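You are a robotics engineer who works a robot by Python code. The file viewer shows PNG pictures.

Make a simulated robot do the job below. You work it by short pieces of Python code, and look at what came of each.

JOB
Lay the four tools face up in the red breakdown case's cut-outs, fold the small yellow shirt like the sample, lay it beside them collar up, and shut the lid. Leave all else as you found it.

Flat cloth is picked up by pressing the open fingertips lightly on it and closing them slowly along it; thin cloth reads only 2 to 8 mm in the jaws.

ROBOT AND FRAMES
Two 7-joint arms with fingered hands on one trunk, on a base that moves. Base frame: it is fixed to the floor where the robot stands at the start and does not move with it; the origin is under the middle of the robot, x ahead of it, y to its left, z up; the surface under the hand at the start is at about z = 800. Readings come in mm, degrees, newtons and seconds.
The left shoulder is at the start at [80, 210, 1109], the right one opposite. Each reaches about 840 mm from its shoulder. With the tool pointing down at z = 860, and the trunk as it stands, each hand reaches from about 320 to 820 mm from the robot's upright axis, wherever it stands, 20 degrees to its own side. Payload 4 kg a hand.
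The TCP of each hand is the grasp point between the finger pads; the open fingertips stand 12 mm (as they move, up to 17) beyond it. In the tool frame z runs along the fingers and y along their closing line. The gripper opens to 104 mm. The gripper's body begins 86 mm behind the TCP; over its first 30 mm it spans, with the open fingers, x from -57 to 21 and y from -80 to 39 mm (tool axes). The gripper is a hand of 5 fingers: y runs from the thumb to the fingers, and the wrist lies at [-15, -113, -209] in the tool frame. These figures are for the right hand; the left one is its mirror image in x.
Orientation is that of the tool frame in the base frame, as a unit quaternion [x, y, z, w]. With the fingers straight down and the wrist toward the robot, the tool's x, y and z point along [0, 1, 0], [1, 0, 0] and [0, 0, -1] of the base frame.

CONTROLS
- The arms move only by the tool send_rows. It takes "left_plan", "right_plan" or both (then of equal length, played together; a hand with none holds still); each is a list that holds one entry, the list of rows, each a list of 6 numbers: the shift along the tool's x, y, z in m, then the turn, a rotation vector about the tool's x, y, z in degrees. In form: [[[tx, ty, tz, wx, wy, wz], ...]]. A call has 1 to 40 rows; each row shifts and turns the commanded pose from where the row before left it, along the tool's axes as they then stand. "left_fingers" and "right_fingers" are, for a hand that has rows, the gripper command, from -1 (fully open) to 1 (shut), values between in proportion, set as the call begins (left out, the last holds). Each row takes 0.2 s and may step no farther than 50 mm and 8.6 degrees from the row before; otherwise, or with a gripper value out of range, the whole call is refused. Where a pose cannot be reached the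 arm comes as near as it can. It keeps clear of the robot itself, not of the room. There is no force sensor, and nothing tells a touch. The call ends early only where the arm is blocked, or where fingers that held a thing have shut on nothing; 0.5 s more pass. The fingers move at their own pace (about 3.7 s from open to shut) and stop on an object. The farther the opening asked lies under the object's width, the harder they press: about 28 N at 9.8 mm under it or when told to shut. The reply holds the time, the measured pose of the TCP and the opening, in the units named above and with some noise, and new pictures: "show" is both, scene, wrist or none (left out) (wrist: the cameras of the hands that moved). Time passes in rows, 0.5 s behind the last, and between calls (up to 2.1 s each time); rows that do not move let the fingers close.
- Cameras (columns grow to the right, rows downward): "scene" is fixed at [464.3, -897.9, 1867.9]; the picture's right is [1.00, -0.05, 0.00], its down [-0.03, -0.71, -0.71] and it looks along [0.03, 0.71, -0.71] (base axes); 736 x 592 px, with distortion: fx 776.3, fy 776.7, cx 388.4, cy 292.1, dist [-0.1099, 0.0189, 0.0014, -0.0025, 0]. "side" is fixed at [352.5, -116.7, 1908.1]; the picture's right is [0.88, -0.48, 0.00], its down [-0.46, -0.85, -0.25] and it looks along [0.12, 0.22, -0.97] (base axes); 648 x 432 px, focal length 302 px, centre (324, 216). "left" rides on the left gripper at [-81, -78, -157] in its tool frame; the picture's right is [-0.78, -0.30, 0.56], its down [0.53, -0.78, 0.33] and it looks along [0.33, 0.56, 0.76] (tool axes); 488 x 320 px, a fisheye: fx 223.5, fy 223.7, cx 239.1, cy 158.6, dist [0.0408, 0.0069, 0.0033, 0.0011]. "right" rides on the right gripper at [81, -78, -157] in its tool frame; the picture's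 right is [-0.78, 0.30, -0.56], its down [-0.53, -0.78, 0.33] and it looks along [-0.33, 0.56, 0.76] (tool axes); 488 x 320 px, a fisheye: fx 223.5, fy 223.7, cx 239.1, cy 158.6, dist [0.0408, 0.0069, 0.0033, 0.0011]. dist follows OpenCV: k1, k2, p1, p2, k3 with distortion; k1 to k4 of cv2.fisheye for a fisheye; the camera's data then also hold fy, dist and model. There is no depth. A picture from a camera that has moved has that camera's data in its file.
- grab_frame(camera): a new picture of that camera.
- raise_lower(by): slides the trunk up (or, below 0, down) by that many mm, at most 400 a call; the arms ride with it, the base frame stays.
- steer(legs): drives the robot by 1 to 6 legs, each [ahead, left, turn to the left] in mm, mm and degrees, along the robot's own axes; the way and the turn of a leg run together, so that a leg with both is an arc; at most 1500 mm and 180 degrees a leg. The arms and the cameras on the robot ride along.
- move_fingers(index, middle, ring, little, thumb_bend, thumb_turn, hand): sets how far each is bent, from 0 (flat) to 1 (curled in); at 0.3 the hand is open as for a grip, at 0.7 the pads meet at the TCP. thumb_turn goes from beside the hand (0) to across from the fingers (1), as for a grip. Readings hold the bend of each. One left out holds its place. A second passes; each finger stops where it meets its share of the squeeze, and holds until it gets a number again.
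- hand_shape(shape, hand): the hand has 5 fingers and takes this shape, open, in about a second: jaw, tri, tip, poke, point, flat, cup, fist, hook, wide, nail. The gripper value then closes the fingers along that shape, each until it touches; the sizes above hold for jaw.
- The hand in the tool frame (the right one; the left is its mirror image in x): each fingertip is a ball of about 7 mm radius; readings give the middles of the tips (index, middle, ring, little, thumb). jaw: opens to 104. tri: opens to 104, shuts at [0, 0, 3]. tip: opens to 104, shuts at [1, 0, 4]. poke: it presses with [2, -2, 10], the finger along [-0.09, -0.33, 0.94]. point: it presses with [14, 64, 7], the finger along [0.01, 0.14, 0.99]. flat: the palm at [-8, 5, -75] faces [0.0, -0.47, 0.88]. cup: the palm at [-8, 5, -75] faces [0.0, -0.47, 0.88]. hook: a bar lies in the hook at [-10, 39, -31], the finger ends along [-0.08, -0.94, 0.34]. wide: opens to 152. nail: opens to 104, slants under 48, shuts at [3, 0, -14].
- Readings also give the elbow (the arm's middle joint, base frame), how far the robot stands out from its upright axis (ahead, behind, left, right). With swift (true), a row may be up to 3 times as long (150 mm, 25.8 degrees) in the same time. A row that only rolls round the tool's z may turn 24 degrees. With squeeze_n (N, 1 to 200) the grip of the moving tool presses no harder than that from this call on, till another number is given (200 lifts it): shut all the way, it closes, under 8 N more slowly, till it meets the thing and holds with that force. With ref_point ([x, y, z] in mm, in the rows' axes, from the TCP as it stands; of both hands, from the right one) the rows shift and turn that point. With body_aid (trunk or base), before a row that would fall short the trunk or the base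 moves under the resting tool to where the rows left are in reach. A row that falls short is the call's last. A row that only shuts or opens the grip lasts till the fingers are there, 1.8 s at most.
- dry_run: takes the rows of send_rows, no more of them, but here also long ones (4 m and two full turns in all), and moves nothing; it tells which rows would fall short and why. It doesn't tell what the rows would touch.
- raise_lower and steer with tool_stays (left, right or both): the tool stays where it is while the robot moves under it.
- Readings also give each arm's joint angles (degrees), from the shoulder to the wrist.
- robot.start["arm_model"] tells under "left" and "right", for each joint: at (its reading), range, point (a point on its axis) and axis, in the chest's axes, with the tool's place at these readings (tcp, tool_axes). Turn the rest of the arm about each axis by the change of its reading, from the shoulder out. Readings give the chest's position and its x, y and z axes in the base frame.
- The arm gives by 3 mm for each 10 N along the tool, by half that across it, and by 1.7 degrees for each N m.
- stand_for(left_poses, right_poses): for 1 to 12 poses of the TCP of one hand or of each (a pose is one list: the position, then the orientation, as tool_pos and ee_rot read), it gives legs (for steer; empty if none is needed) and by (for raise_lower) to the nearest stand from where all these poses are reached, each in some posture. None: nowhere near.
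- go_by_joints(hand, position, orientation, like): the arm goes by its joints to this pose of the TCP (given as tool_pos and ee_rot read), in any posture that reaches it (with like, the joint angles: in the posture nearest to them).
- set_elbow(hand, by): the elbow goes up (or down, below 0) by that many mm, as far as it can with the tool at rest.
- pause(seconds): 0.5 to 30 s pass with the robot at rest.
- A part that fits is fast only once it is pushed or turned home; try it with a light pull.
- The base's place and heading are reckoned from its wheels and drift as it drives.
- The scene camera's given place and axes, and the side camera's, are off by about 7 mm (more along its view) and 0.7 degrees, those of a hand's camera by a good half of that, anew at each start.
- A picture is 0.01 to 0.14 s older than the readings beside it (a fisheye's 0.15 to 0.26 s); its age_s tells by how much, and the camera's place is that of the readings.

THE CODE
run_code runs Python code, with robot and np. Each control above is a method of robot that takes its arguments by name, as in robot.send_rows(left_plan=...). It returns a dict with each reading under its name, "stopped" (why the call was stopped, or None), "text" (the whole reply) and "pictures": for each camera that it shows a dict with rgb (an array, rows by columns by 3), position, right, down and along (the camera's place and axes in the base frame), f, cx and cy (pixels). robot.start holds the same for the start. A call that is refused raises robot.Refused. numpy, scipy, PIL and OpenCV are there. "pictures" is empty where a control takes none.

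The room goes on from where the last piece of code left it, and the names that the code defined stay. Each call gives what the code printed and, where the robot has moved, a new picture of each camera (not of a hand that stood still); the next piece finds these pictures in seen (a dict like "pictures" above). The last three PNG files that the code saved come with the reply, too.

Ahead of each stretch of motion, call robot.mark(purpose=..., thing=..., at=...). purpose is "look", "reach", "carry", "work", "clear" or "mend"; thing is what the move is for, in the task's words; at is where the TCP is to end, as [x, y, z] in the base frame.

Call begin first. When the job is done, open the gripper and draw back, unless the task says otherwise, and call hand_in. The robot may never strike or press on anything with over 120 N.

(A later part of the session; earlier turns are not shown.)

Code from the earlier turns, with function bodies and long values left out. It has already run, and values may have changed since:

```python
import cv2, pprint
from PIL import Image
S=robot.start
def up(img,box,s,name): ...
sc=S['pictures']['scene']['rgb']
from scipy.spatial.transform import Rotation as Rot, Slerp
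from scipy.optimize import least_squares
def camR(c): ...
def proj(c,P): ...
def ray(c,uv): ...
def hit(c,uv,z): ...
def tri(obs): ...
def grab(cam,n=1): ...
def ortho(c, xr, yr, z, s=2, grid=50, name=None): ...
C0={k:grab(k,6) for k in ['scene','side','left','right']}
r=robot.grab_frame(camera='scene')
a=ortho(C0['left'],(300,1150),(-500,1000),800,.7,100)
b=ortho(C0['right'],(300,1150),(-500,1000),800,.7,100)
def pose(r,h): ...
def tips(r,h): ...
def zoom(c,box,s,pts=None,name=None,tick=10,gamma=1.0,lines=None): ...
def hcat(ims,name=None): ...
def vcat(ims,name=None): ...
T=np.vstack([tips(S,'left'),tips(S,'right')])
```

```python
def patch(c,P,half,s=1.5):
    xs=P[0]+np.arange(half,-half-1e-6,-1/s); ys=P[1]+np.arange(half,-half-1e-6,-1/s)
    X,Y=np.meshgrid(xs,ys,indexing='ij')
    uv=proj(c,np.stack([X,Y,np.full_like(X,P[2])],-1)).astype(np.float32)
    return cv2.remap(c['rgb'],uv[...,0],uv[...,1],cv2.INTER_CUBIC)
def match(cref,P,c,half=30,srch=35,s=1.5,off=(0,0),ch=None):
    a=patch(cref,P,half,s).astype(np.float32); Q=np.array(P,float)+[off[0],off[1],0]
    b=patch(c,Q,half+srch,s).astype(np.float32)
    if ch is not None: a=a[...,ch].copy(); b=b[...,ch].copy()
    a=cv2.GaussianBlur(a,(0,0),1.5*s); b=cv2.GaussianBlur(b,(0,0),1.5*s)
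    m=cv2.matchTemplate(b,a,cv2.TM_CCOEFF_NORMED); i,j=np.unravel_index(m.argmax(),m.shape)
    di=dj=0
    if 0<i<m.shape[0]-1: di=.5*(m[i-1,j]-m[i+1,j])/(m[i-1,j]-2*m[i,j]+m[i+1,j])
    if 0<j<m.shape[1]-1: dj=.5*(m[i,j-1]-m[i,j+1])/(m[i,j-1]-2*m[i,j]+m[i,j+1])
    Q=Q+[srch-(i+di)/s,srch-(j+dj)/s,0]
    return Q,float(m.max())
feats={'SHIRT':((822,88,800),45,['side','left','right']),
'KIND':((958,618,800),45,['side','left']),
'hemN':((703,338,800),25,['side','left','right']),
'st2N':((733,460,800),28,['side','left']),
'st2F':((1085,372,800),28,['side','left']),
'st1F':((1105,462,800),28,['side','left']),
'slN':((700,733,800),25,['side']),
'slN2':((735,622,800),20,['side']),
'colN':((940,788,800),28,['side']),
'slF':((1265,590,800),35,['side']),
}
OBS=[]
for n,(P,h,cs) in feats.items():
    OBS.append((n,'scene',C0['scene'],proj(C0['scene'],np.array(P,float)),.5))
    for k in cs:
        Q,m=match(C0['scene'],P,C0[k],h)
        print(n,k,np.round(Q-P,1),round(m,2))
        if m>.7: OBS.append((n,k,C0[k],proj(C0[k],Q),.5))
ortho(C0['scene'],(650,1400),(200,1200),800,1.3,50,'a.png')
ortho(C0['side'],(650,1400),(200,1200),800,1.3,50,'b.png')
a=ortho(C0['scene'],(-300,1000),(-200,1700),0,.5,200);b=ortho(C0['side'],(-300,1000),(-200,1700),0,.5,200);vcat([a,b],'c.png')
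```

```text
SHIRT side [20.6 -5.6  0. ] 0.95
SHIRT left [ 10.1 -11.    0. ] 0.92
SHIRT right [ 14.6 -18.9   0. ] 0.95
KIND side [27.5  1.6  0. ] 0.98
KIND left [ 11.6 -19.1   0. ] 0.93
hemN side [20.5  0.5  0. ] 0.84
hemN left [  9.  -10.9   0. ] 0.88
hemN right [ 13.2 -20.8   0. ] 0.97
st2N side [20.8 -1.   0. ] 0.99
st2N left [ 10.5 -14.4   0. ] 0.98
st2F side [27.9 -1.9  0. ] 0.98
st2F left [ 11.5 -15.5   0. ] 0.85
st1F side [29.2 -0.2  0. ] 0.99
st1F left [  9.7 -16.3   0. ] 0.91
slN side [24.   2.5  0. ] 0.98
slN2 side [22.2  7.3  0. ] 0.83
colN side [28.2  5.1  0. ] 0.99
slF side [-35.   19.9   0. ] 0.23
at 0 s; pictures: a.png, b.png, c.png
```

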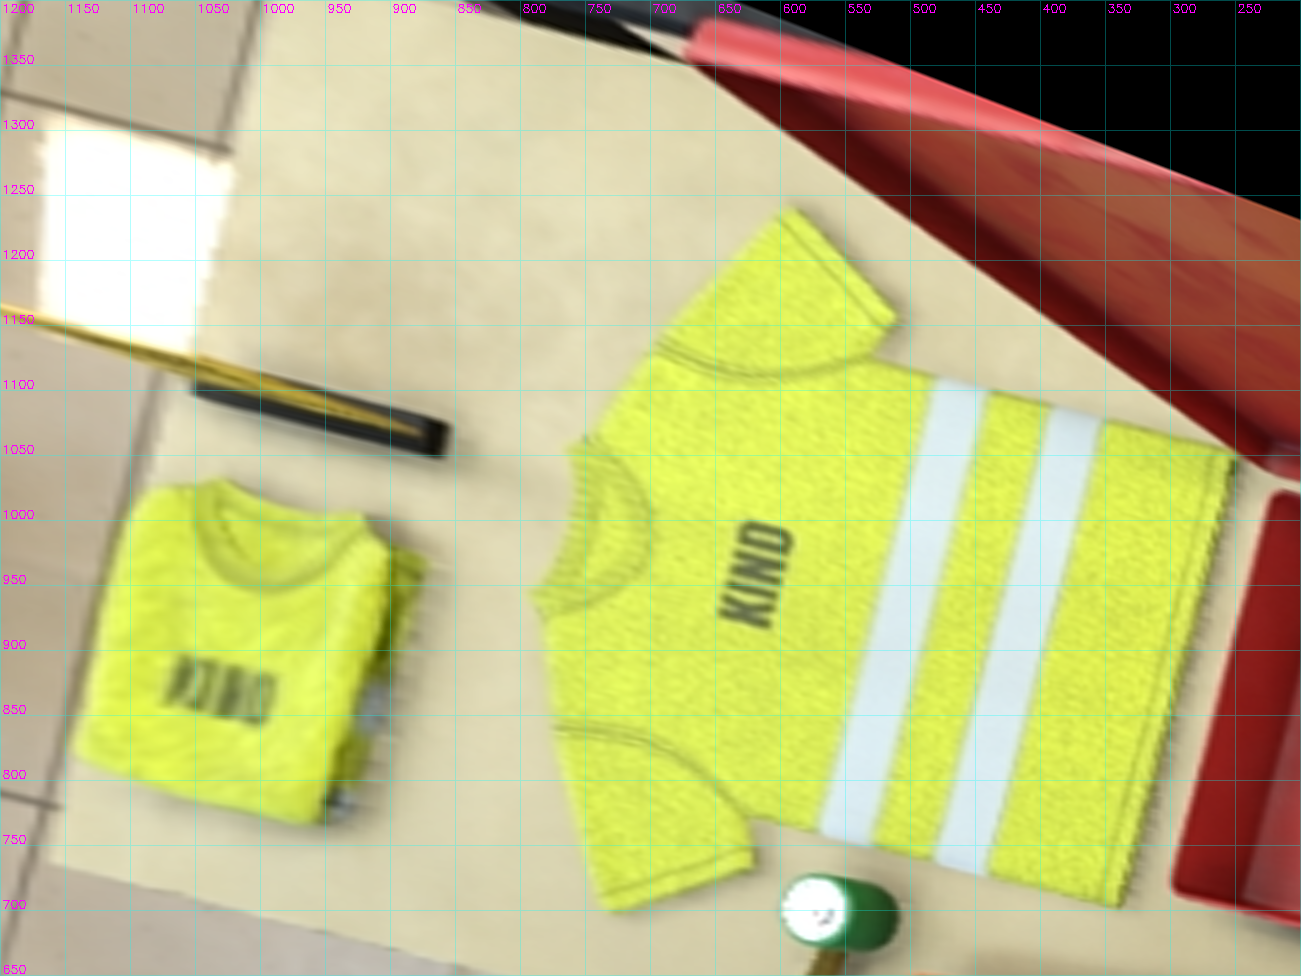

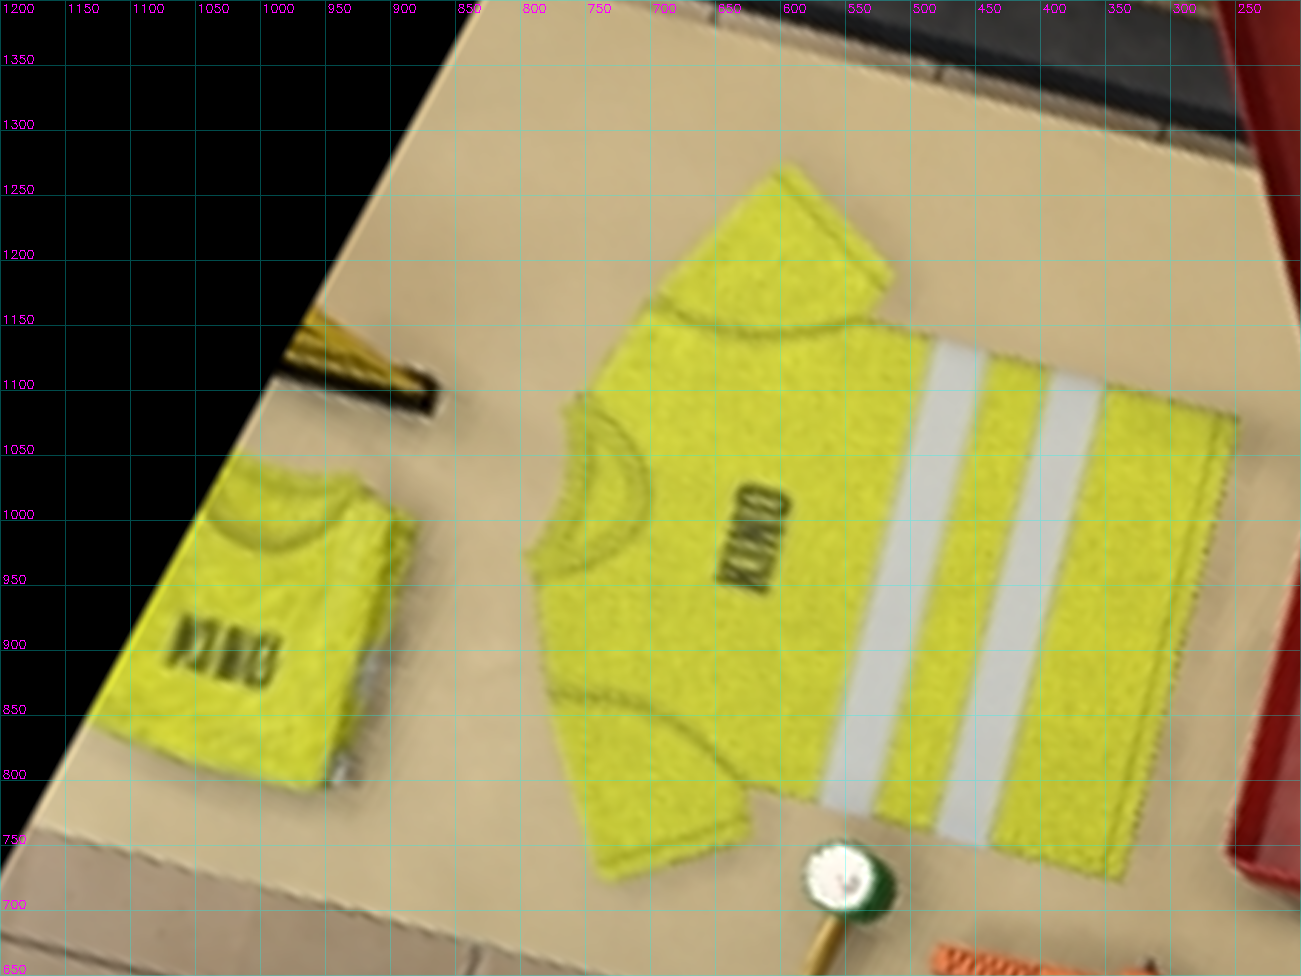

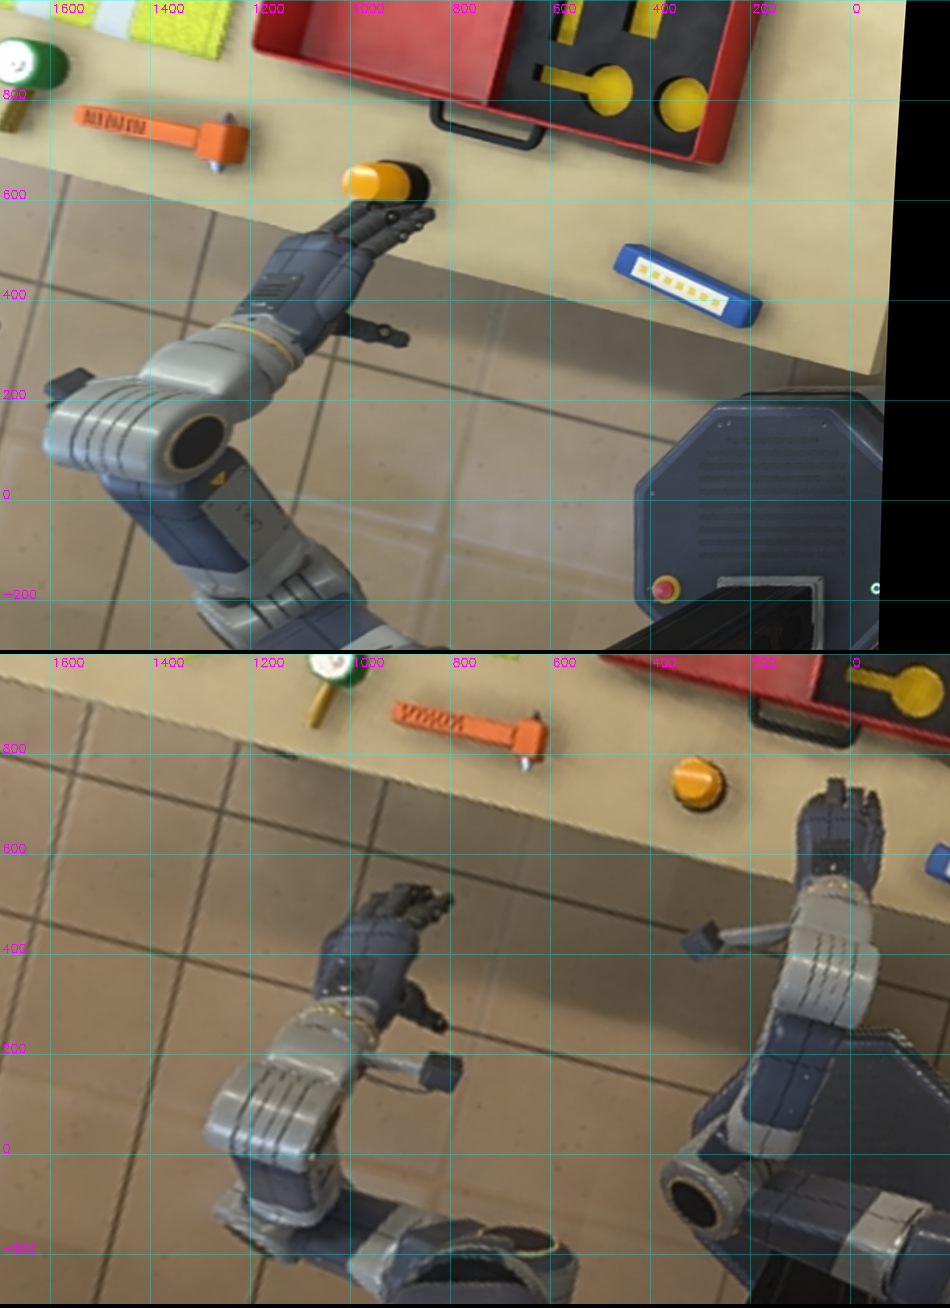

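```python
CAMS=['scene','side','left','right']
def corr(c,k,par=None):
    x=(PAR if par is None else par)[k]
    R=camR(c); d=dict(c)
    d['position']=np.array(c['position'])+R.T@x[:3]
    R2=Rot.from_rotvec(np.radians(x[3:])).as_matrix()@R
    d['right'],d['down'],d['along']=R2
    return d
OBS=[o for o in OBS if not (o[0] in('slF','slN2'))]
OBS=[(o[0],o[1],o[2],o[3],o[4]) for o in OBS]
def addo(n,k,c,P,sig=.6): OBS.append((n,k,c,proj(c,np.array(P,float)),sig))
addo('slF','scene',C0['scene'],(1400-207/1.3,1200-792/1.3,800)); addo('slF','side',C0['side'],(1400-162/1.3,1200-790/1.3,800))
addo('tcNR','scene',C0['scene'],(1150-807,1000-1407,800));addo('tcNR','side',C0['side'],(1150-796,1000-1406,800))
FLAT={n:2 for n in ['KIND','hemN','st2N','st2F','st1F','slN','colN','slF']}; FLAT['SHIRT']=4; FLAT['tcNR']=0
TL=tips(S,'left');TR=tips(S,'right')
KN=[('scene',C0['scene'],TL[4],(267.7,162.5),.8),('scene',C0['scene'],TL[0],(330.7,163.0),.8),('scene',C0['scene'],TR[4],(319.8,308.7),.8),
('side',C0['side'],TL[4],(245.5,176.3),.8),('side',C0['side'],TL[0],(279,161.5),1.),
('right',C0['right'],TR[0],(247.3,146.3),1.5),('right',C0['right'],TR[1],(259.3,155.5),1.5),('right',C0['right'],TR[2],(273,161.5),1.5),('right',C0['right'],TR[4],(211,265.5),1.5),
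('left',C0['left'],TL[0],(225.5,149.8),1.5),('left',C0['left'],TL[1],(213,159),1.5),('left',C0['left'],TL[2],(199.5,165),1.5),('left',C0['left'],TL[4],(260,268.5),1.5)]
PAR={k:np.zeros(6) for k in CAMS}
def BA(verbose=True):
    global PAR,PTS,ZT
    names=sorted(set(o[0] for o in OBS))
    P0=[]
    for n in names:
        ob=[(corr(o[2],o[1]),o[3]) for o in OBS if o[0]==n]
        P0.append(tri(ob)[0] if len(ob)>1 else hit(ob[0][0],ob[0][1],800))
    x0=np.concatenate([np.concatenate([PAR[k] for k in CAMS]),[800],np.ravel(P0)])
    def un(x): return {k:x[6*i:6*i+6] for i,k in enumerate(CAMS)},x[24],dict(zip(names,x[25:].reshape(-1,3)))
    def f(x):
        par,zt,pts=un(x); r=[]
        for n,k,c,uv,sg in OBS: r+=list((proj(corr(c,k,par),pts[n])-uv)/sg)
        for k,c,P,uv,sg in KN: r+=list((proj(corr(c,k,par),P)-np.array(uv))/sg)
        for k in CAMS:
            s=np.array([5,5,9,.5,.5,.5])*(1 if k in('scene','side') else .55); r+=list(par[k]/s)
        for n,dz in FLAT.items():
            if n in pts: r.append((pts[n][2]-zt-dz)/1.)
        return np.array(r)
    s=least_squares(f,x0,loss='soft_l1',f_scale=2)
    PAR,ZT,PTS=un(s.x)
    if verbose:
        cov=np.linalg.inv(s.jac.T@s.jac); sd=np.sqrt(np.diag(cov))
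        print('zt',round(ZT,1),'+-',round(sd[24],1),'cost',round(s.cost,1),len(s.fun))
        for k in CAMS: print(k,np.round(PAR[k],2))
        for i,n in enumerate(names): print(n,np.round(PTS[n],1),np.round(sd[25+3*i:28+3*i],1),[ (o[1][:2],np.round(proj(corr(o[2],o[1]),PTS[n])-o[3],1).tolist()) for o in OBS if o[0]==n])
        print([np.round(proj(corr(c,k),P)-np.array(uv),1).tolist() for k,c,P,uv,sg in KN])
BA()
```

```text
zt 798.5 +- 2.4 cost 13.1 116
scene [ 2.76 -0.52 -6.8   0.39 -0.37 -0.15]
side [ 1.06 -1.31  7.12  0.74 -0.03  0.01]
left [ 3.31 -2.74 -3.47 -0.07 -0.05  0.16]
right [ 2.02  0.   -1.86 -0.06  0.28  0.2 ]
KIND [970.7 595.7 800.7] [3.6 3.6 2.6] [('sc', [0.1, 0.1]), ('si', [0.1, 0.1]), ('le', [-0.2, 0.2])]
SHIRT [832.6  70.8 802.6] [2.6 1.6 2.4] [('sc', [0.1, -0.0]), ('si', [-0.2, -0.3]), ('le', [0.1, -0.1]), ('ri', [-0.1, 0.2])]
colN [953.4 764.9 800.4] [3.7 4.5 2.6] [('sc', [-0.1, -0.1]), ('si', [0.2, 0.1])]
hemN [715.3 321.4 800. ] [2.1 2.  2.4] [('sc', [-0.1, -0.0]), ('si', [0.2, 0.2]), ('le', [0.0, -0.5]), ('ri', [-0.4, -0.2])]
slF [1253.3  568.9  800.5] [5.1 4.3 2.6] [('sc', [0.2, -0.0]), ('si', [-0.3, 0.1])]
slN [714.2 710.6 800.5] [2.7 4.  2.6] [('sc', [-0.0, -0.0]), ('si', [0.1, -0.0])]
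st1F [1117.1  441.7  800.6] [4.2 3.2 2.6] [('sc', [0.1, 0.0]), ('si', [-0.1, 0.1]), ('le', [-0.0, 0.1])]
st2F [1096.8  352.2  800.9] [4.  2.9 2.6] [('sc', [0.1, 0.1]), ('si', [-0.1, 0.0]), ('le', [0.1, 0.3])]
st2N [745.4 441.  800.4] [2.4 2.5 2.5] [('sc', [-0.2, 0.1]), ('si', [0.2, -0.2]), ('le', [-0.1, -0.1])]
tcNR [ 350.8 -416.6  798.4] [2.1 2.7 2.6] [('sc', [-0.1, -0.1]), ('si', [0.3, 0.0])]
[[0.1, -0.2], [-1.4, 0.2], [1.2, -0.3], [-0.7, -0.2], [-0.3, 0.2], [0.4, 0.4], [0.4, -0.0], [1.1, 1.4], [0.2, -2.1], [0.8, 0.6], [0.6, -0.7], [-0.1, 0.2], [-0.0, -0.1]]
at 0 s; pictures: none, as the robot has not moved
```

```python
TH=np.radians(-14.0)
RT=np.array([[np.cos(TH),-np.sin(TH),0],[np.sin(TH),np.cos(TH),0],[0,0,1]])
def W(p): return np.asarray(p,float)@RT.T      # table-aligned -> base
def U(p): return np.asarray(p,float)@RT        # base -> table-aligned
def orthoT(c,ur,vr,z,s=2,grid=50,name=None,gamma=1,polys=None):
    xs=np.arange(ur[1],ur[0],-1/s); ys=np.arange(vr[1],vr[0],-1/s)
    X,Y=np.meshgrid(xs,ys,indexing='ij')
    uv=proj(c,W(np.stack([X,Y,np.full_like(X,z)],-1))).astype(np.float32)
    im=cv2.remap(c['rgb'],uv[...,0],uv[...,1],cv2.INTER_CUBIC)
    if gamma!=1: im=(255*(im/255.)**gamma).astype(np.uint8)
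    if grid:
        o=im.copy()
        gx=range(int(np.ceil(ur[0]/grid)*grid),int(ur[1])+1,grid); gy=range(int(np.ceil(vr[0]/grid)*grid),int(vr[1])+1,grid)
        for x in gx:
            r=int(round((ur[1]-x)*s)); cv2.line(o,(0,r),(im.shape[1],r),(0,255,255),1)
        for y in gy:
            r=int(round((vr[1]-y)*s)); cv2.line(o,(r,0),(r,im.shape[0]),(0,255,255),1)
        im=cv2.addWeighted(im,.72,o,.28,0)
        for x in gx: cv2.putText(im,str(x),(2,int((ur[1]-x)*s)-2),0,.4,(255,0,255),1)
        for y in gy: cv2.putText(im,str(y),(int((vr[1]-y)*s)+2,12),0,.4,(255,0,255),1)
    if polys is not None:
        for L in polys:
            L=np.array(L,float); q=(np.stack([(vr[1]-L[:,1])*s,(ur[1]-L[:,0])*s],-1)*16).astype(np.int32)
            cv2.polylines(im,[q],True,(255,0,255),1,cv2.LINE_AA,4)
    if name: Image.fromarray(im).save(name)
    return im
K={k:corr(C0[k],k) for k in CAMS}
for z,n in ((812,'a.png'),(828,'b.png')):
    hcat([orthoT(K[k],(630,990),(-90,190),z,1.8,20,gamma=.7) for k in ('scene','side','right')],n)
vcat([orthoT(K[k],(430,640),(-230,760),812,1.5,20) for k in ('scene','side','left','right')],'c.png')
```

```text
at 0 s; pictures: a.png, b.png, c.png
```

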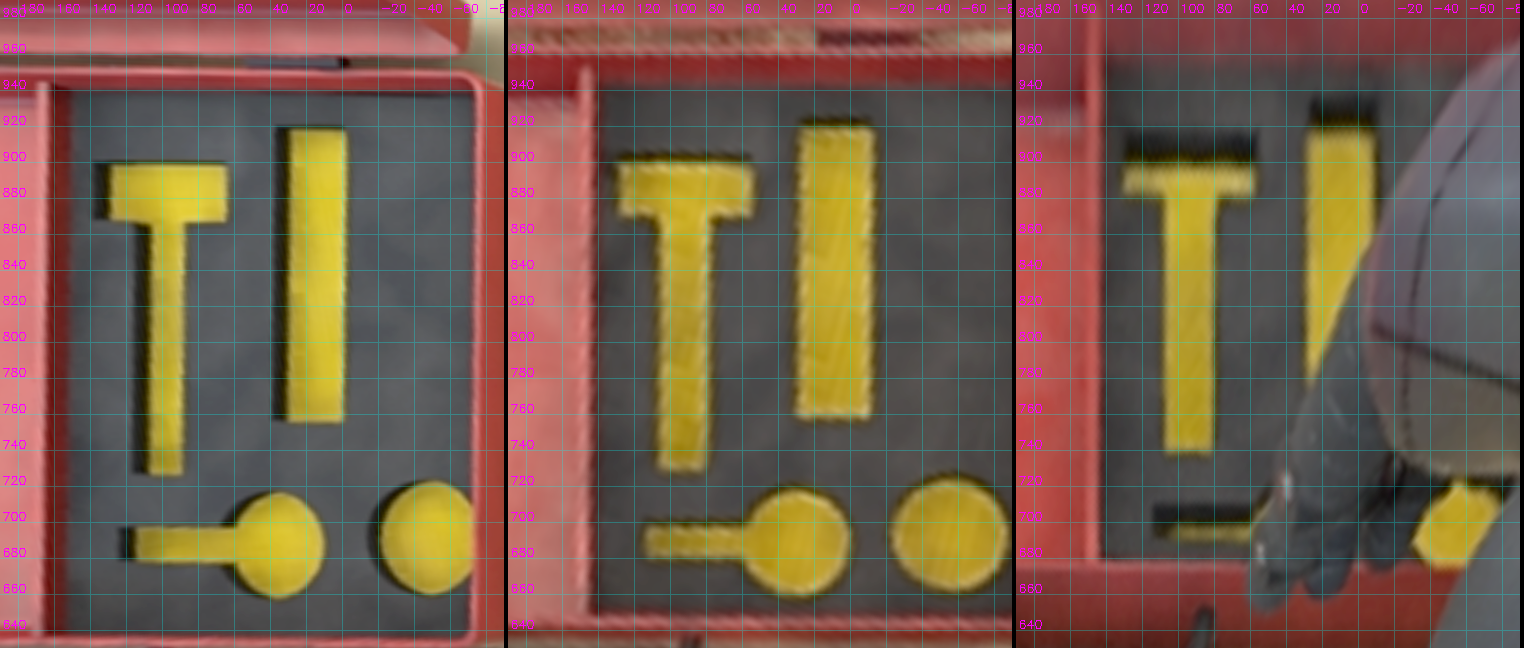

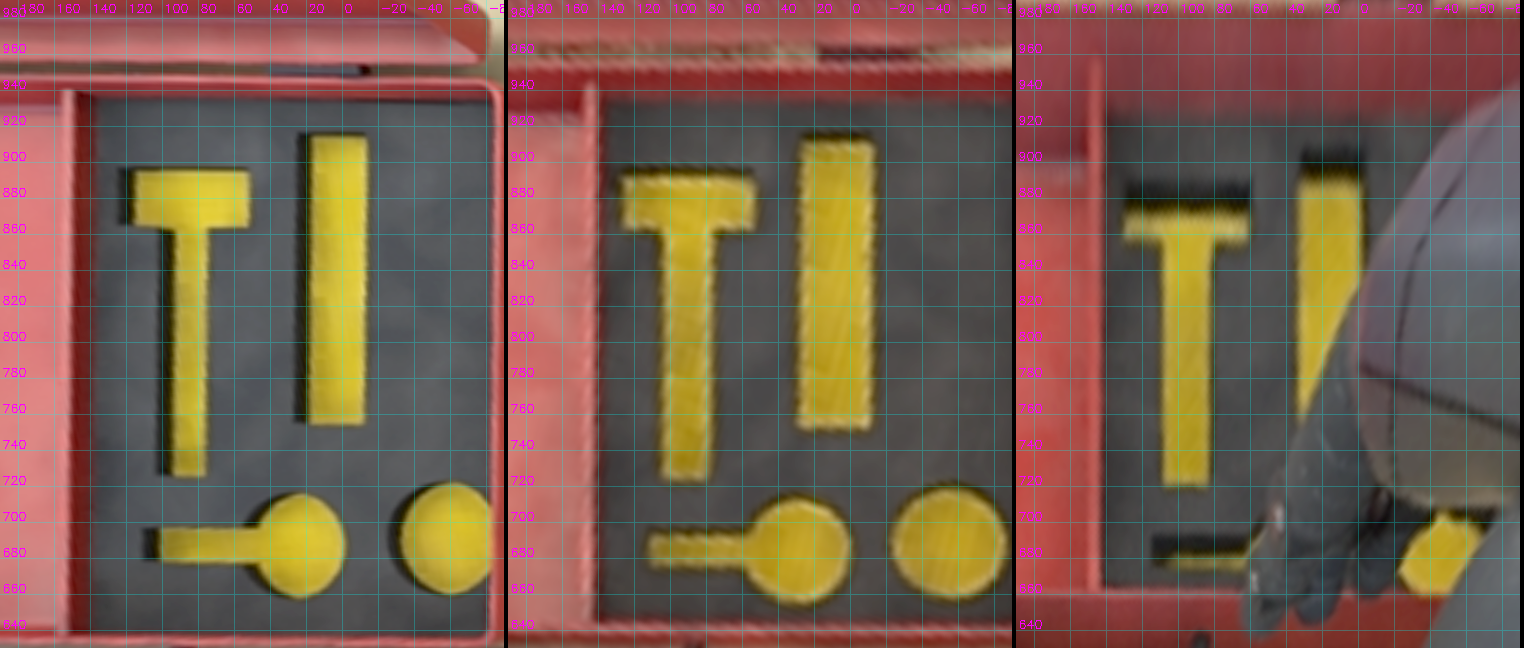

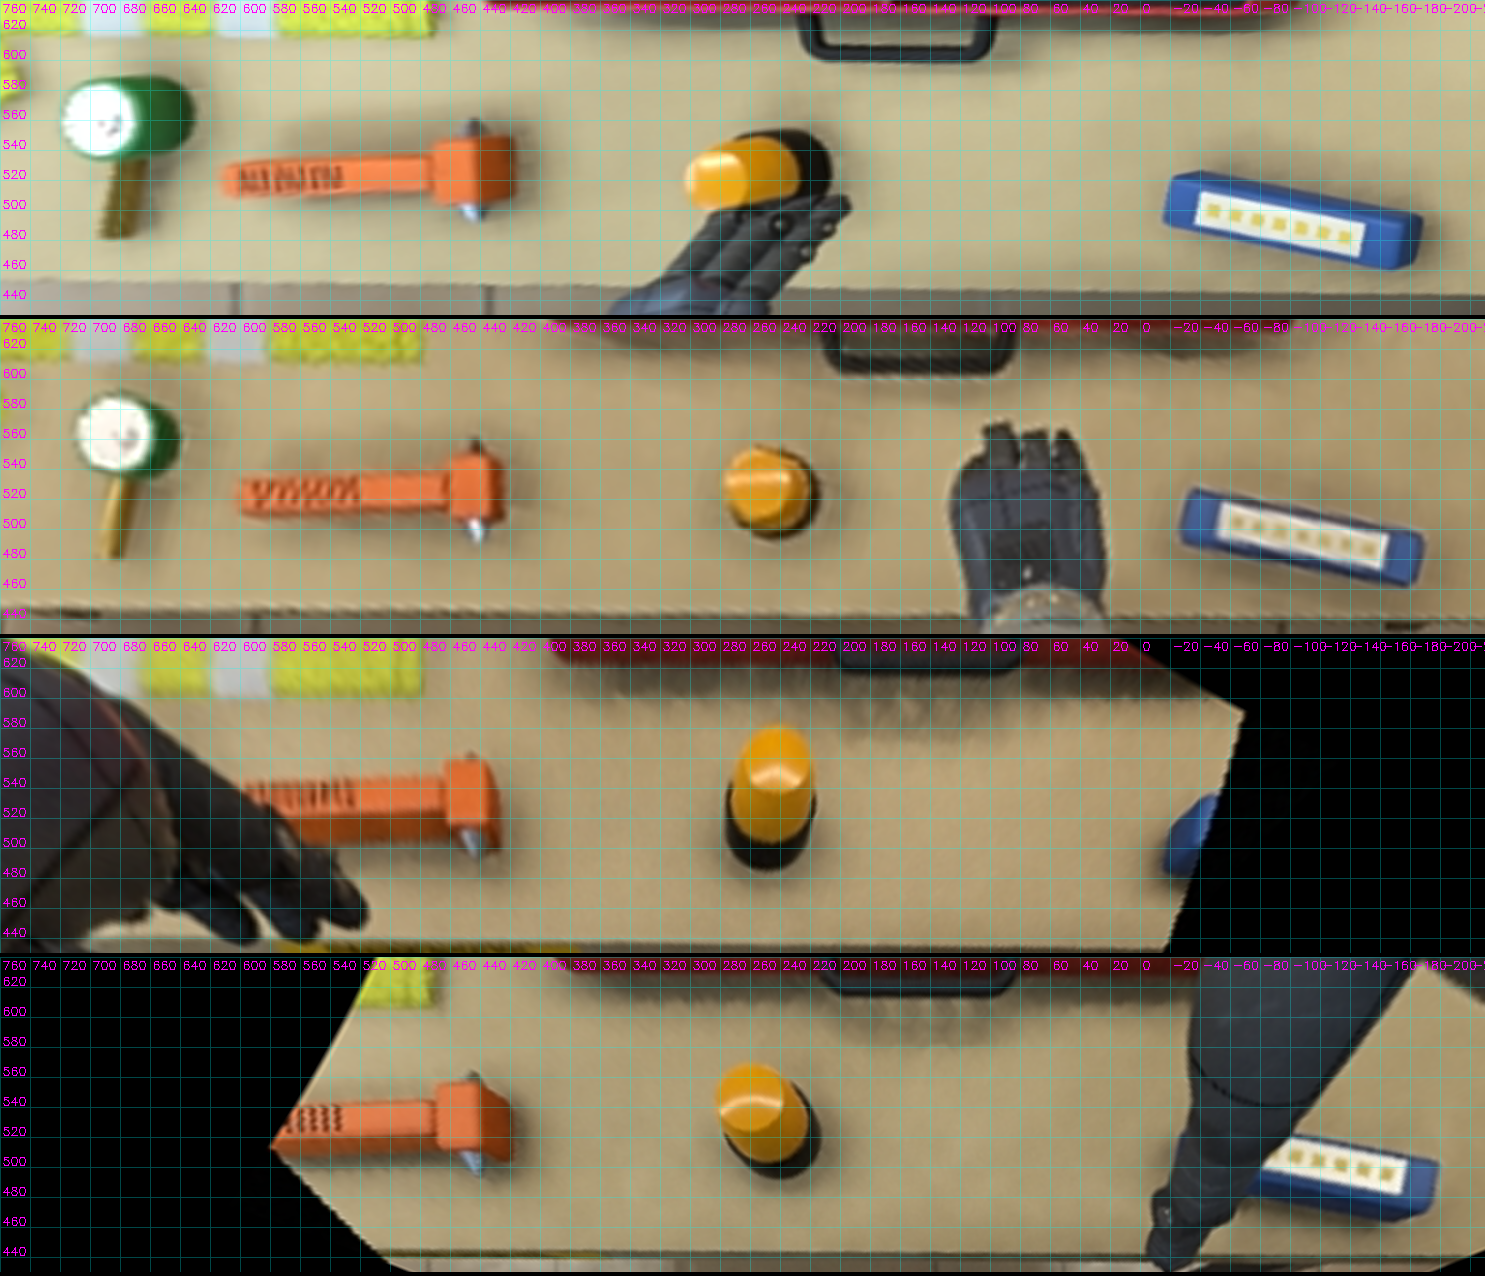

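```python
import time
from scipy.spatial import ConvexHull
from scipy.ndimage import map_coordinates
TH=np.radians(-14.4)
RT=np.array([[np.cos(TH),-np.sin(TH),0],[np.sin(TH),np.cos(TH),0],[0,0,1]])
def Rz(a): return Rot.from_euler('z',a,degrees=True)
def box(cx,cy,yaw,x0,x1,y0,y1,z0,z1):
    P=np.array([[x,y,z] for z in (z0,z1) for x,y in ((x0,y0),(x1,y0),(x1,y1),(x0,y1))],float)
    return Rz(yaw).apply(P)+[cx,cy,0]
def cyl(cx,cy,r,z0,z1,n=32,r1=None):
    a=np.arange(n)*2*np.pi/n; r1=r if r1 is None else r1
    return np.vstack([np.c_[cx+r*np.cos(a),cy+r*np.sin(a),np.full(n,z0)],np.c_[cx+r1*np.cos(a),cy+r1*np.sin(a),np.full(n,z1)]])
def wire(c,parts):
    L=[]
    for P in parts:
        q=proj(c,W(P)); n=len(P)//2
        L.append(np.vstack([q[:n],q[:1]])); L.append(np.vstack([q[n:],q[n:n+1]]))
        if n==4: L+= [q[[i,i+4]] for i in range(4)]
    return L
def show(c,parts,size=370,mar=8,gamma=.8,draw=True):
    q=np.vstack([proj(c,W(P)) for P in parts]); lo=np.floor(q.min(0)-mar).astype(int); hi=np.ceil(q.max(0)+mar).astype(int)
    s=size/max(hi-lo)
    return zoom(c,(lo[0],lo[1],hi[0],hi[1]),s,lines=wire(c,parts) if draw else None,gamma=gamma,tick=10 if s>5 else 20)
ZT=799.0
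def m_lamp(p): return [box(p[0],p[1],p[2],-p[3]/2,p[3]/2,-p[4]/2,p[4]/2,p[6],p[6]+p[5])]
def m_beacon(p): return [cyl(p[0],p[1],p[2],p[6],p[6]+p[3]),cyl(p[0],p[1],p[4],p[6]+p[3],p[6]+p[5])]
def m_gauge(p): return [cyl(p[0],p[1],p[3],p[7],p[7]+p[4]),box(p[0],p[1],p[2],p[3],p[5],-5.5,5.5,p[7]+p[6]-5.5,p[7]+p[6]+5.5)]
def m_hammer(p): return [box(p[0],p[1],p[2],-p[3]/2,p[3]/2,-p[4]/2,p[4]/2,p[9],p[9]+p[5]),box(p[0],p[1],p[2],-p[6],-p[3]/2,-p[7]/2,p[7]/2,p[9],p[9]+p[8])]
pl=[493,-96,79.5,156,36,28,ZT]; pb=[519,250,28,18,23,55,ZT]; pg=[556,676,171,25,40,79,20,ZT]; ph=[520,452,-88,28,42,32,156,22,28,ZT]
vcat([hcat([show(K[k],m_lamp(pl)) for k in ('scene','side','right')]),hcat([show(K[k],m_beacon(pb)) for k in CAMS])],'a.png')
vcat([hcat([show(K[k],m_gauge(pg)) for k in ('scene','side')]),hcat([show(K[k],m_hammer(ph)) for k in CAMS])],'b.png')
```

```text
at 0 s; pictures: a.png, b.png
```

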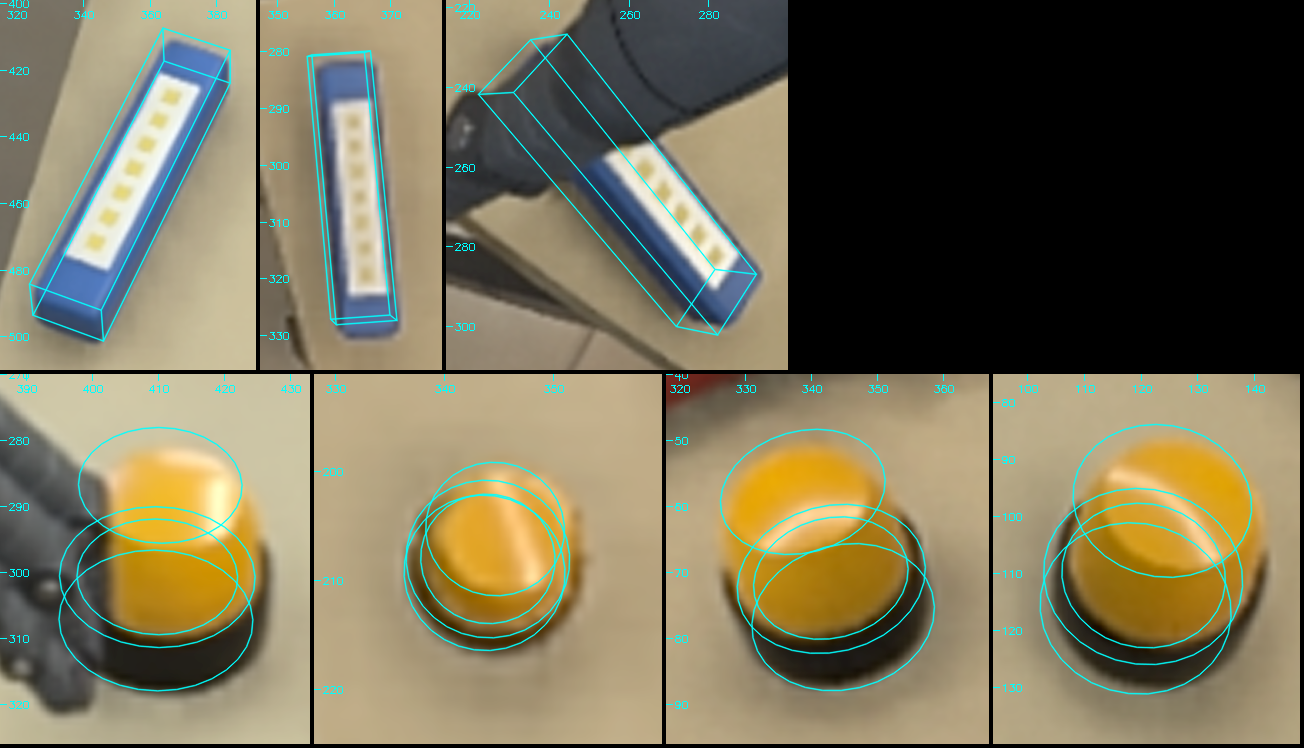

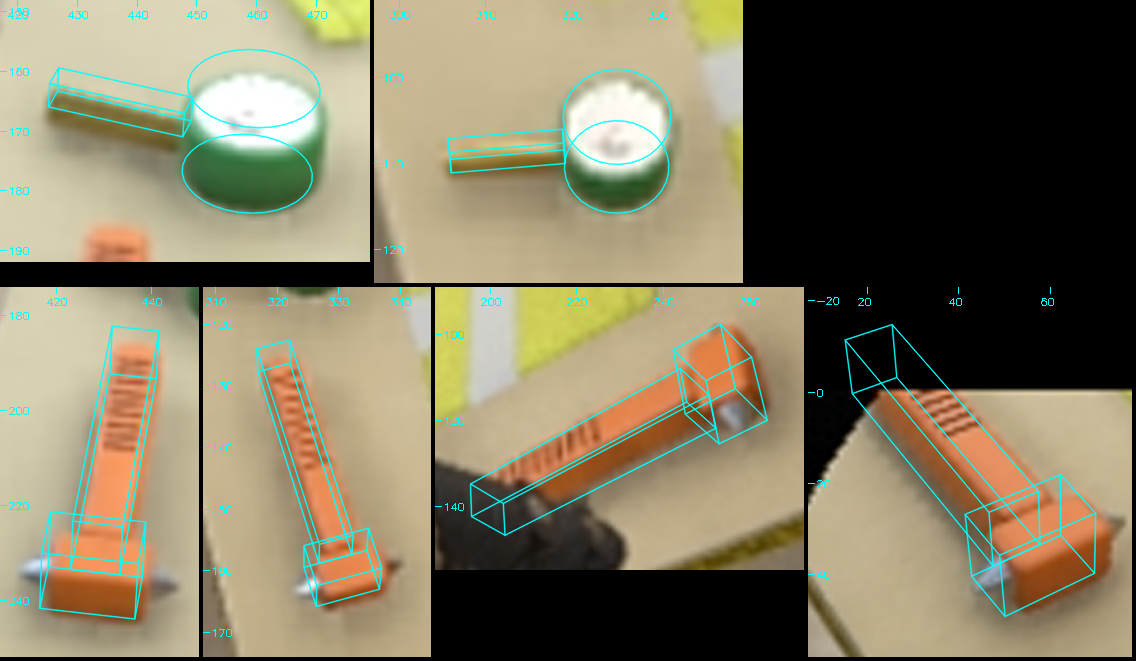

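```python
from matplotlib.path import Path as MPath
```

```text
Traceback (most recent call last):
  File "code8", line 2, in <module>
    from matplotlib.path import Path as MPath
ModuleNotFoundError: No module named 'matplotlib'
at 0 s; pictures: none, as the robot has not moved
```

```python
def inpoly(poly,pts):
    pl_=np.array(poly,np.float32).reshape(-1,1,2)
    return np.array([cv2.pointPolygonTest(pl_,(float(a),float(b)),True) for a,b in pts])
def rbox(cx,cy,yaw,x0,x1,y0,y1,z0,z1,r=3):
    P=[]
    for z,d in ((z0,r*.6),(z0+r*.6,0),(z1-r*.6,0),(z1,r*.6)):
        a0,a1,b0,b1=x0+d,x1-d,y0+d,y1-d; e=r*.6
        P+=[[a0+e,b0,z],[a1-e,b0,z],[a1,b0+e,z],[a1,b1-e,z],[a1-e,b1,z],[a0+e,b1,z],[a0,b1-e,z],[a0,b0+e,z]]
    return Rz(yaw).apply(np.array(P,float))+[cx,cy,0]
def edges(c,parts,excl=None,rng=3.,step=2.,minG=6):
    img=cv2.GaussianBlur(c['rgb'].astype(np.float32),(0,0),.6); H,Wd=img.shape[:2]
    qs=[proj(c,W(P)) for P in parts]; hs=[ConvexHull(q).vertices for q in qs]; out=[]
    for ip,(P,q,h) in enumerate(zip(parts,qs,hs)):
        cen=q.mean(0); acc=0
        for a,b in zip(h,np.roll(h,-1)):
            L=np.linalg.norm(q[b]-q[a]); 
            ts=np.arange(acc,L,step); acc=(ts[-1]+step-L) if len(ts) else acc-L
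            for t in ts/L:
                P3=P[a]*(1-t)+P[b]*t; x=proj(c,W(P3)); tg=proj(c,W(P3+(P[b]-P[a])*.01))-x; n=np.array([tg[1],-tg[0]])/np.linalg.norm(tg)
                if n@(x-cen)<0: n=-n
                if not(4<x[0]<Wd-5 and 4<x[1]<H-5): continue
                if any(inpoly(qs[j][hs[j]],[x])[0]>-2 for j in range(len(parts)) if j!=ip): continue
                if excl is not None and excl(x): continue
                ss=np.arange(-rng-1,rng+1.01,.25); pp=x+ss[:,None]*n
                v=np.stack([map_coordinates(img[...,k],[pp[:,1],pp[:,0]],order=1) for k in range(3)],-1)
                g=np.linalg.norm(v[4:]-v[:-4],axis=1); s2=ss[2:-2]; i=g.argmax()
                if g[i]<minG or i<2 or i>len(g)-3: continue
                w=np.clip(g-.6*g[i],0,None)*(abs(s2-s2[i])<1.3); s0=(w*s2).sum()/w.sum()
                out.append((ip,a,b,t,x+s0*n,n))
    return out
def fit(model,p0,views,sig,iters=(4,3,2,1.5),verbose=True):
    p=np.array(p0,float); p0=p.copy(); sig=np.array(sig,float)
    for rng in iters:
        E=[edges(c,model(p),ex,rng) for c,ex in views]
        def f(p):
            parts=model(p); r=[]
            for (c,ex),e in zip(views,E):
                if not e: continue
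                X=proj(c,W(np.array([parts[ip][a]*(1-t)+parts[ip][b]*t for ip,a,b,t,x,n in e])))
                r.append(((X-np.array([k[4] for k in e]))*np.array([k[5] for k in e])).sum(1)/.6)
            return np.concatenate(r+[(p-p0)/sig])
        s=least_squares(f,p,loss='cauchy',f_scale=1.5); p=s.x
    if verbose: print(np.round(p,1).tolist(),[len(e) for e in E],'med',round(float(np.median(abs(s.fun)))*.6,2))
    return p
def r_lamp(p): return [rbox(p[0],p[1],p[2],-p[3]/2,p[3]/2,-p[4]/2,p[4]/2,p[6],p[6]+p[5],4)]
def r_beacon(p): return [cyl(p[0],p[1],p[2],p[6],p[6]+p[3]),np.vstack([cyl(p[0],p[1],p[4],p[6]+p[3],p[6]+p[5]-8),cyl(p[0],p[1],p[4]-2.3,p[6]+p[5]-2.3,p[6]+p[5],r1=p[4]-8)])]
def r_gauge(p):
    a=np.arange(12)*np.pi/6
    st=np.vstack([np.c_[np.full(12,x),5.*np.cos(a),p[7]+p[6]+5.*np.sin(a)] for x in (p[3],p[5])])
    return [np.vstack([cyl(p[0],p[1],p[3],p[7]+1.5,p[7]+p[4]-1.5),cyl(p[0],p[1],p[3]-1.5,p[7],p[7]+p[4])]),Rz(p[2]).apply(st)+[p[0],p[1],0]]
def r_hammer(p): return [rbox(p[0],p[1],p[2],-p[3]/2,p[3]/2,-p[4]/2,p[4]/2,p[9],p[9]+p[5],3),rbox(p[0],p[1],p[2],-p[6],-p[3]/2+3,-p[7]/2,p[7]/2,p[9],p[9]+p[8],3)]
pl=fit(r_lamp,[496,-99,79.5,154,34,24,ZT],[(K['scene'],None),(K['side'],None),(K['right'],lambda x:x[1]<262)],[20,20,10,20,10,10,.1])
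pb=fit(r_beacon,[523,250,28,17,24,50,ZT],[(K['scene'],lambda x:x[0]<405),(K['side'],None),(K['left'],None),(K['right'],None)],[20,20,10,5,10,10,.1])
pg=fit(r_gauge,[559,674,171,25,30,81,13,ZT],[(K['scene'],None),(K['side'],None)],[20,20,10,10,10,10,10,.1])
ph=fit(r_hammer,[522,451,-88,26,42,30,154,22,25,ZT],[(K['scene'],None),(K['side'],None),(K['left'],lambda x:x[0]<222 and x[1]>128),(K['right'],None)],[20,20,10,5,10,10,10,10,10,.1])
vcat([hcat([show(K[k],m_lamp(pl)) for k in ('scene','side','right')]),hcat([show(K[k],m_beacon(pb)) for k in CAMS])],'a.png')
vcat([hcat([show(K[k],m_gauge(pg)) for k in ('scene','side')]),hcat([show(K[k],m_hammer(ph)) for k in CAMS])],'b.png')
```

```text
[496.6, -101.3, 78.8, 157.5, 29.4, 28.9, 799.0] [97, 53, 52] med 0.21
[523.9, 250.0, 29.4, 20.6, 22.9, 49.4, 799.0] [29, 11, 49, 56] med 0.48
[557.4, 675.3, 171.9, 25.7, 28.0, 81.6, 10.7, 799.0] [57, 25] med 0.25
[524.4, 445.0, -87.6, 24.2, 41.6, 28.6, 145.1, 21.5, 26.8, 799.0] [66, 41, 60, 54] med 0.33
at 0 s; pictures: a.png, b.png
```

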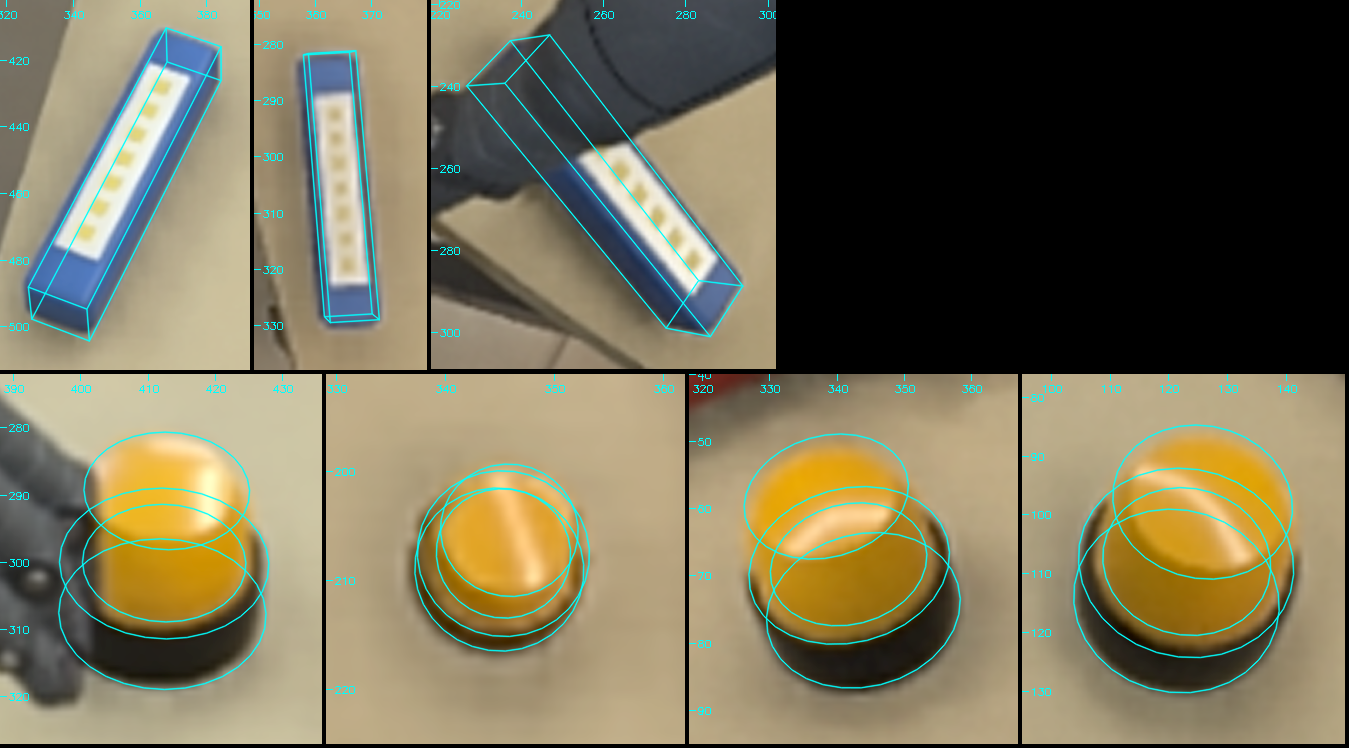

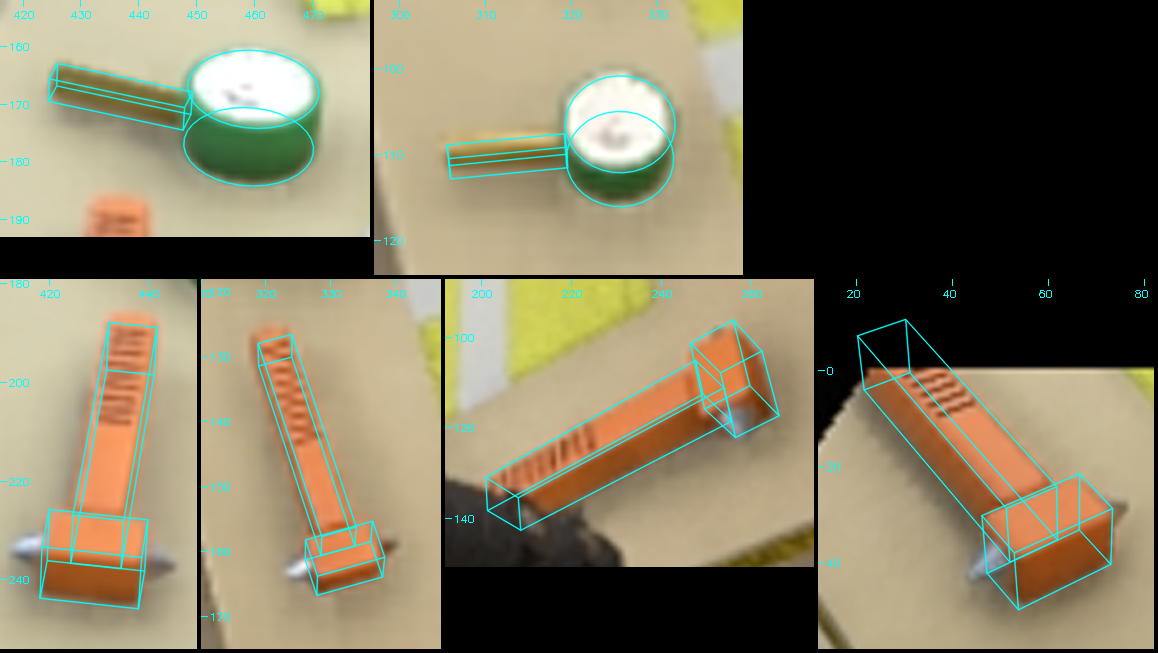

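```python
def rays(c,uvs): return np.array([ray(c,uv) for uv in uvs])
def yellow_edges(c,roi_uv,z=817):
    im=c['rgb'].astype(np.float32); y=(im[...,0]+im[...,1])/2-im[...,2]; y=np.where(im[...,1]>.6*im[...,0],y,0)
    lum=(im[...,0]+im[...,1])/2
    S_=4; Y=cv2.resize(lum,None,fx=S_,fy=S_,interpolation=cv2.INTER_CUBIC); YY=cv2.resize(y,None,fx=S_,fy=S_,interpolation=cv2.INTER_LINEAR)
    m=np.zeros(Y.shape,np.uint8); q=proj(c,W(np.array([[a,b,z] for a,b in roi_uv],float))); cv2.fillPoly(m,[((q+.5)*S_-.5).astype(np.int32)],1)
    hi=np.median(Y[(m>0)&(YY>80)]); lo=np.median(Y[(m>0)&(YY<15)])
    th=(((hi/255)**2.2+(lo/255)**2.2*.6)/2)**(1/2.2)*255*.5+(hi+lo*.7)/2*.5
    b=((Y>th)&(m>0)&(cv2.dilate((YY>70).astype(np.uint8),np.ones((9,9),np.uint8))>0)).astype(np.uint8)
    cs,_=cv2.findContours(b,cv2.RETR_LIST,cv2.CHAIN_APPROX_NONE)
    me=cv2.erode(m,np.ones((5,5),np.uint8))
    P=np.vstack([k[::6,0] for k in cs if len(k)>60]); P=P[me[P[:,1],P[:,0]]>0]
    return (P+.5)/S_-.5
def sd_box(P,cx,cy,hx,hy):
    d=np.abs(P-[cx,cy])-[hx,hy]; return np.linalg.norm(np.maximum(d,0),axis=1)+np.minimum(d.max(1),0)
def sd_cut(P,p):
    P=Rz(-p[2]).apply(np.c_[P-[800,30],np.zeros(len(P))])[:,:2]+[800,30]
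    return np.min([sd_box(P,p[3],p[4],p[5]/2,p[6]/2),
      sd_box(P,p[7],p[8],p[9]/2,p[10]/2),sd_box(P,(p[7]+p[11])/2,p[8],(p[7]-p[11])/2,p[12]/2),
      np.linalg.norm(P-p[13:15],axis=1)-p[15],sd_box(P,p[13],(p[14]+p[16])/2,p[17]/2,(p[16]-p[14])/2),
      np.linalg.norm(P-p[18:20],axis=1)-p[20]],axis=0)
def fitcut(views,p0,sig):
    D=[(np.array(c['position']),rays(c,e),np.linalg.norm(np.array(c['position'])-W([800,30,817]))/c['f']) for c,e in views]
    def f(p):
        r=[]
        for o,d,sc_ in D:
            a=U(o+d*((p[0]-o[2])/d[:,2:]))[:,:2]; b=U(o+d*((p[1]-o[2])/d[:,2:]))[:,:2]
            r.append(np.maximum(sd_cut(a,p),sd_cut(b,p))/sc_/.5)
        return np.concatenate(r+[(p-p0)/sig])
    s=least_squares(f,np.array(p0,float),loss='cauchy'); p=s.x
    print('floor,top,yaw',p[:3].round(1),'lamp',p[3:7].round(1),'hammer',p[7:13].round(1),'gauge',p[13:18].round(1),'beacon',p[18:].round(1),'med',np.median(abs(s.fun)).round(2))
    return p
roi=[(650,-85),(935,-85),(935,138),(650,138)]
ye={k:yellow_edges(K[k],roi) for k in ('scene','side','right')}
pc0=np.array([811,822,0, 836,6,163,40, 882,88,32,74,726,28, 687,26,29,110,19, 691,-59,31.])
pc=fitcut([(K[k],ye[k]) for k in ye],pc0,np.full(21,10.))
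def cutpolys(p,z):
    def bx(cx,cy,hx,hy): return np.array([[cx-hx,cy-hy],[cx+hx,cy-hy],[cx+hx,cy+hy],[cx-hx,cy+hy],[cx-hx,cy-hy]])
    a=np.linspace(0,2*np.pi,33); ci=lambda x,y,r: np.c_[x+r*np.cos(a),y+r*np.sin(a)]
    L=[bx(p[3],p[4],p[5]/2,p[6]/2),bx(p[7],p[8],p[9]/2,p[10]/2),bx((p[7]+p[11])/2,p[8],(p[7]-p[11])/2,p[12]/2),ci(*p[13:16]),bx(p[13],(p[14]+p[16])/2,p[17]/2,(p[16]-p[14])/2),ci(*p[18:21])]
    return [Rz(p[2]).apply(np.c_[l-[800,30],np.zeros(len(l))])+[800,30,z] for l in L]
def cl(c,p,zs=None): return [proj(c,W(l)) for z in (zs or p[:2]) for l in cutpolys(p,z)]
hcat([zoom(K['scene'],(455,355,640,470),4,lines=cl(K['scene'],pc),tick=20),zoom(K['side'],(385,205,485,295),6,lines=cl(K['side'],pc))],'a.png')
zoom(K['side'],(355,78,595,300),6,name='b.png',gamma=.8)
zoom(K['scene'],(430,130,736,510),4,name='c.png',gamma=.8,tick=20)
```

```text
floor,top,yaw [ 8.102e+02  8.237e+02 -2.000e-01] lamp [836.2  15.8 161.6  39.3] hammer [881.1  98.4  33.   73.1 726.   27.1] gauge [686.7  35.5  29.1 111.7  17.6] beacon [691.9 -49.   30.9] med 0.43
at 0 s; pictures: a.png, b.png, c.png
```

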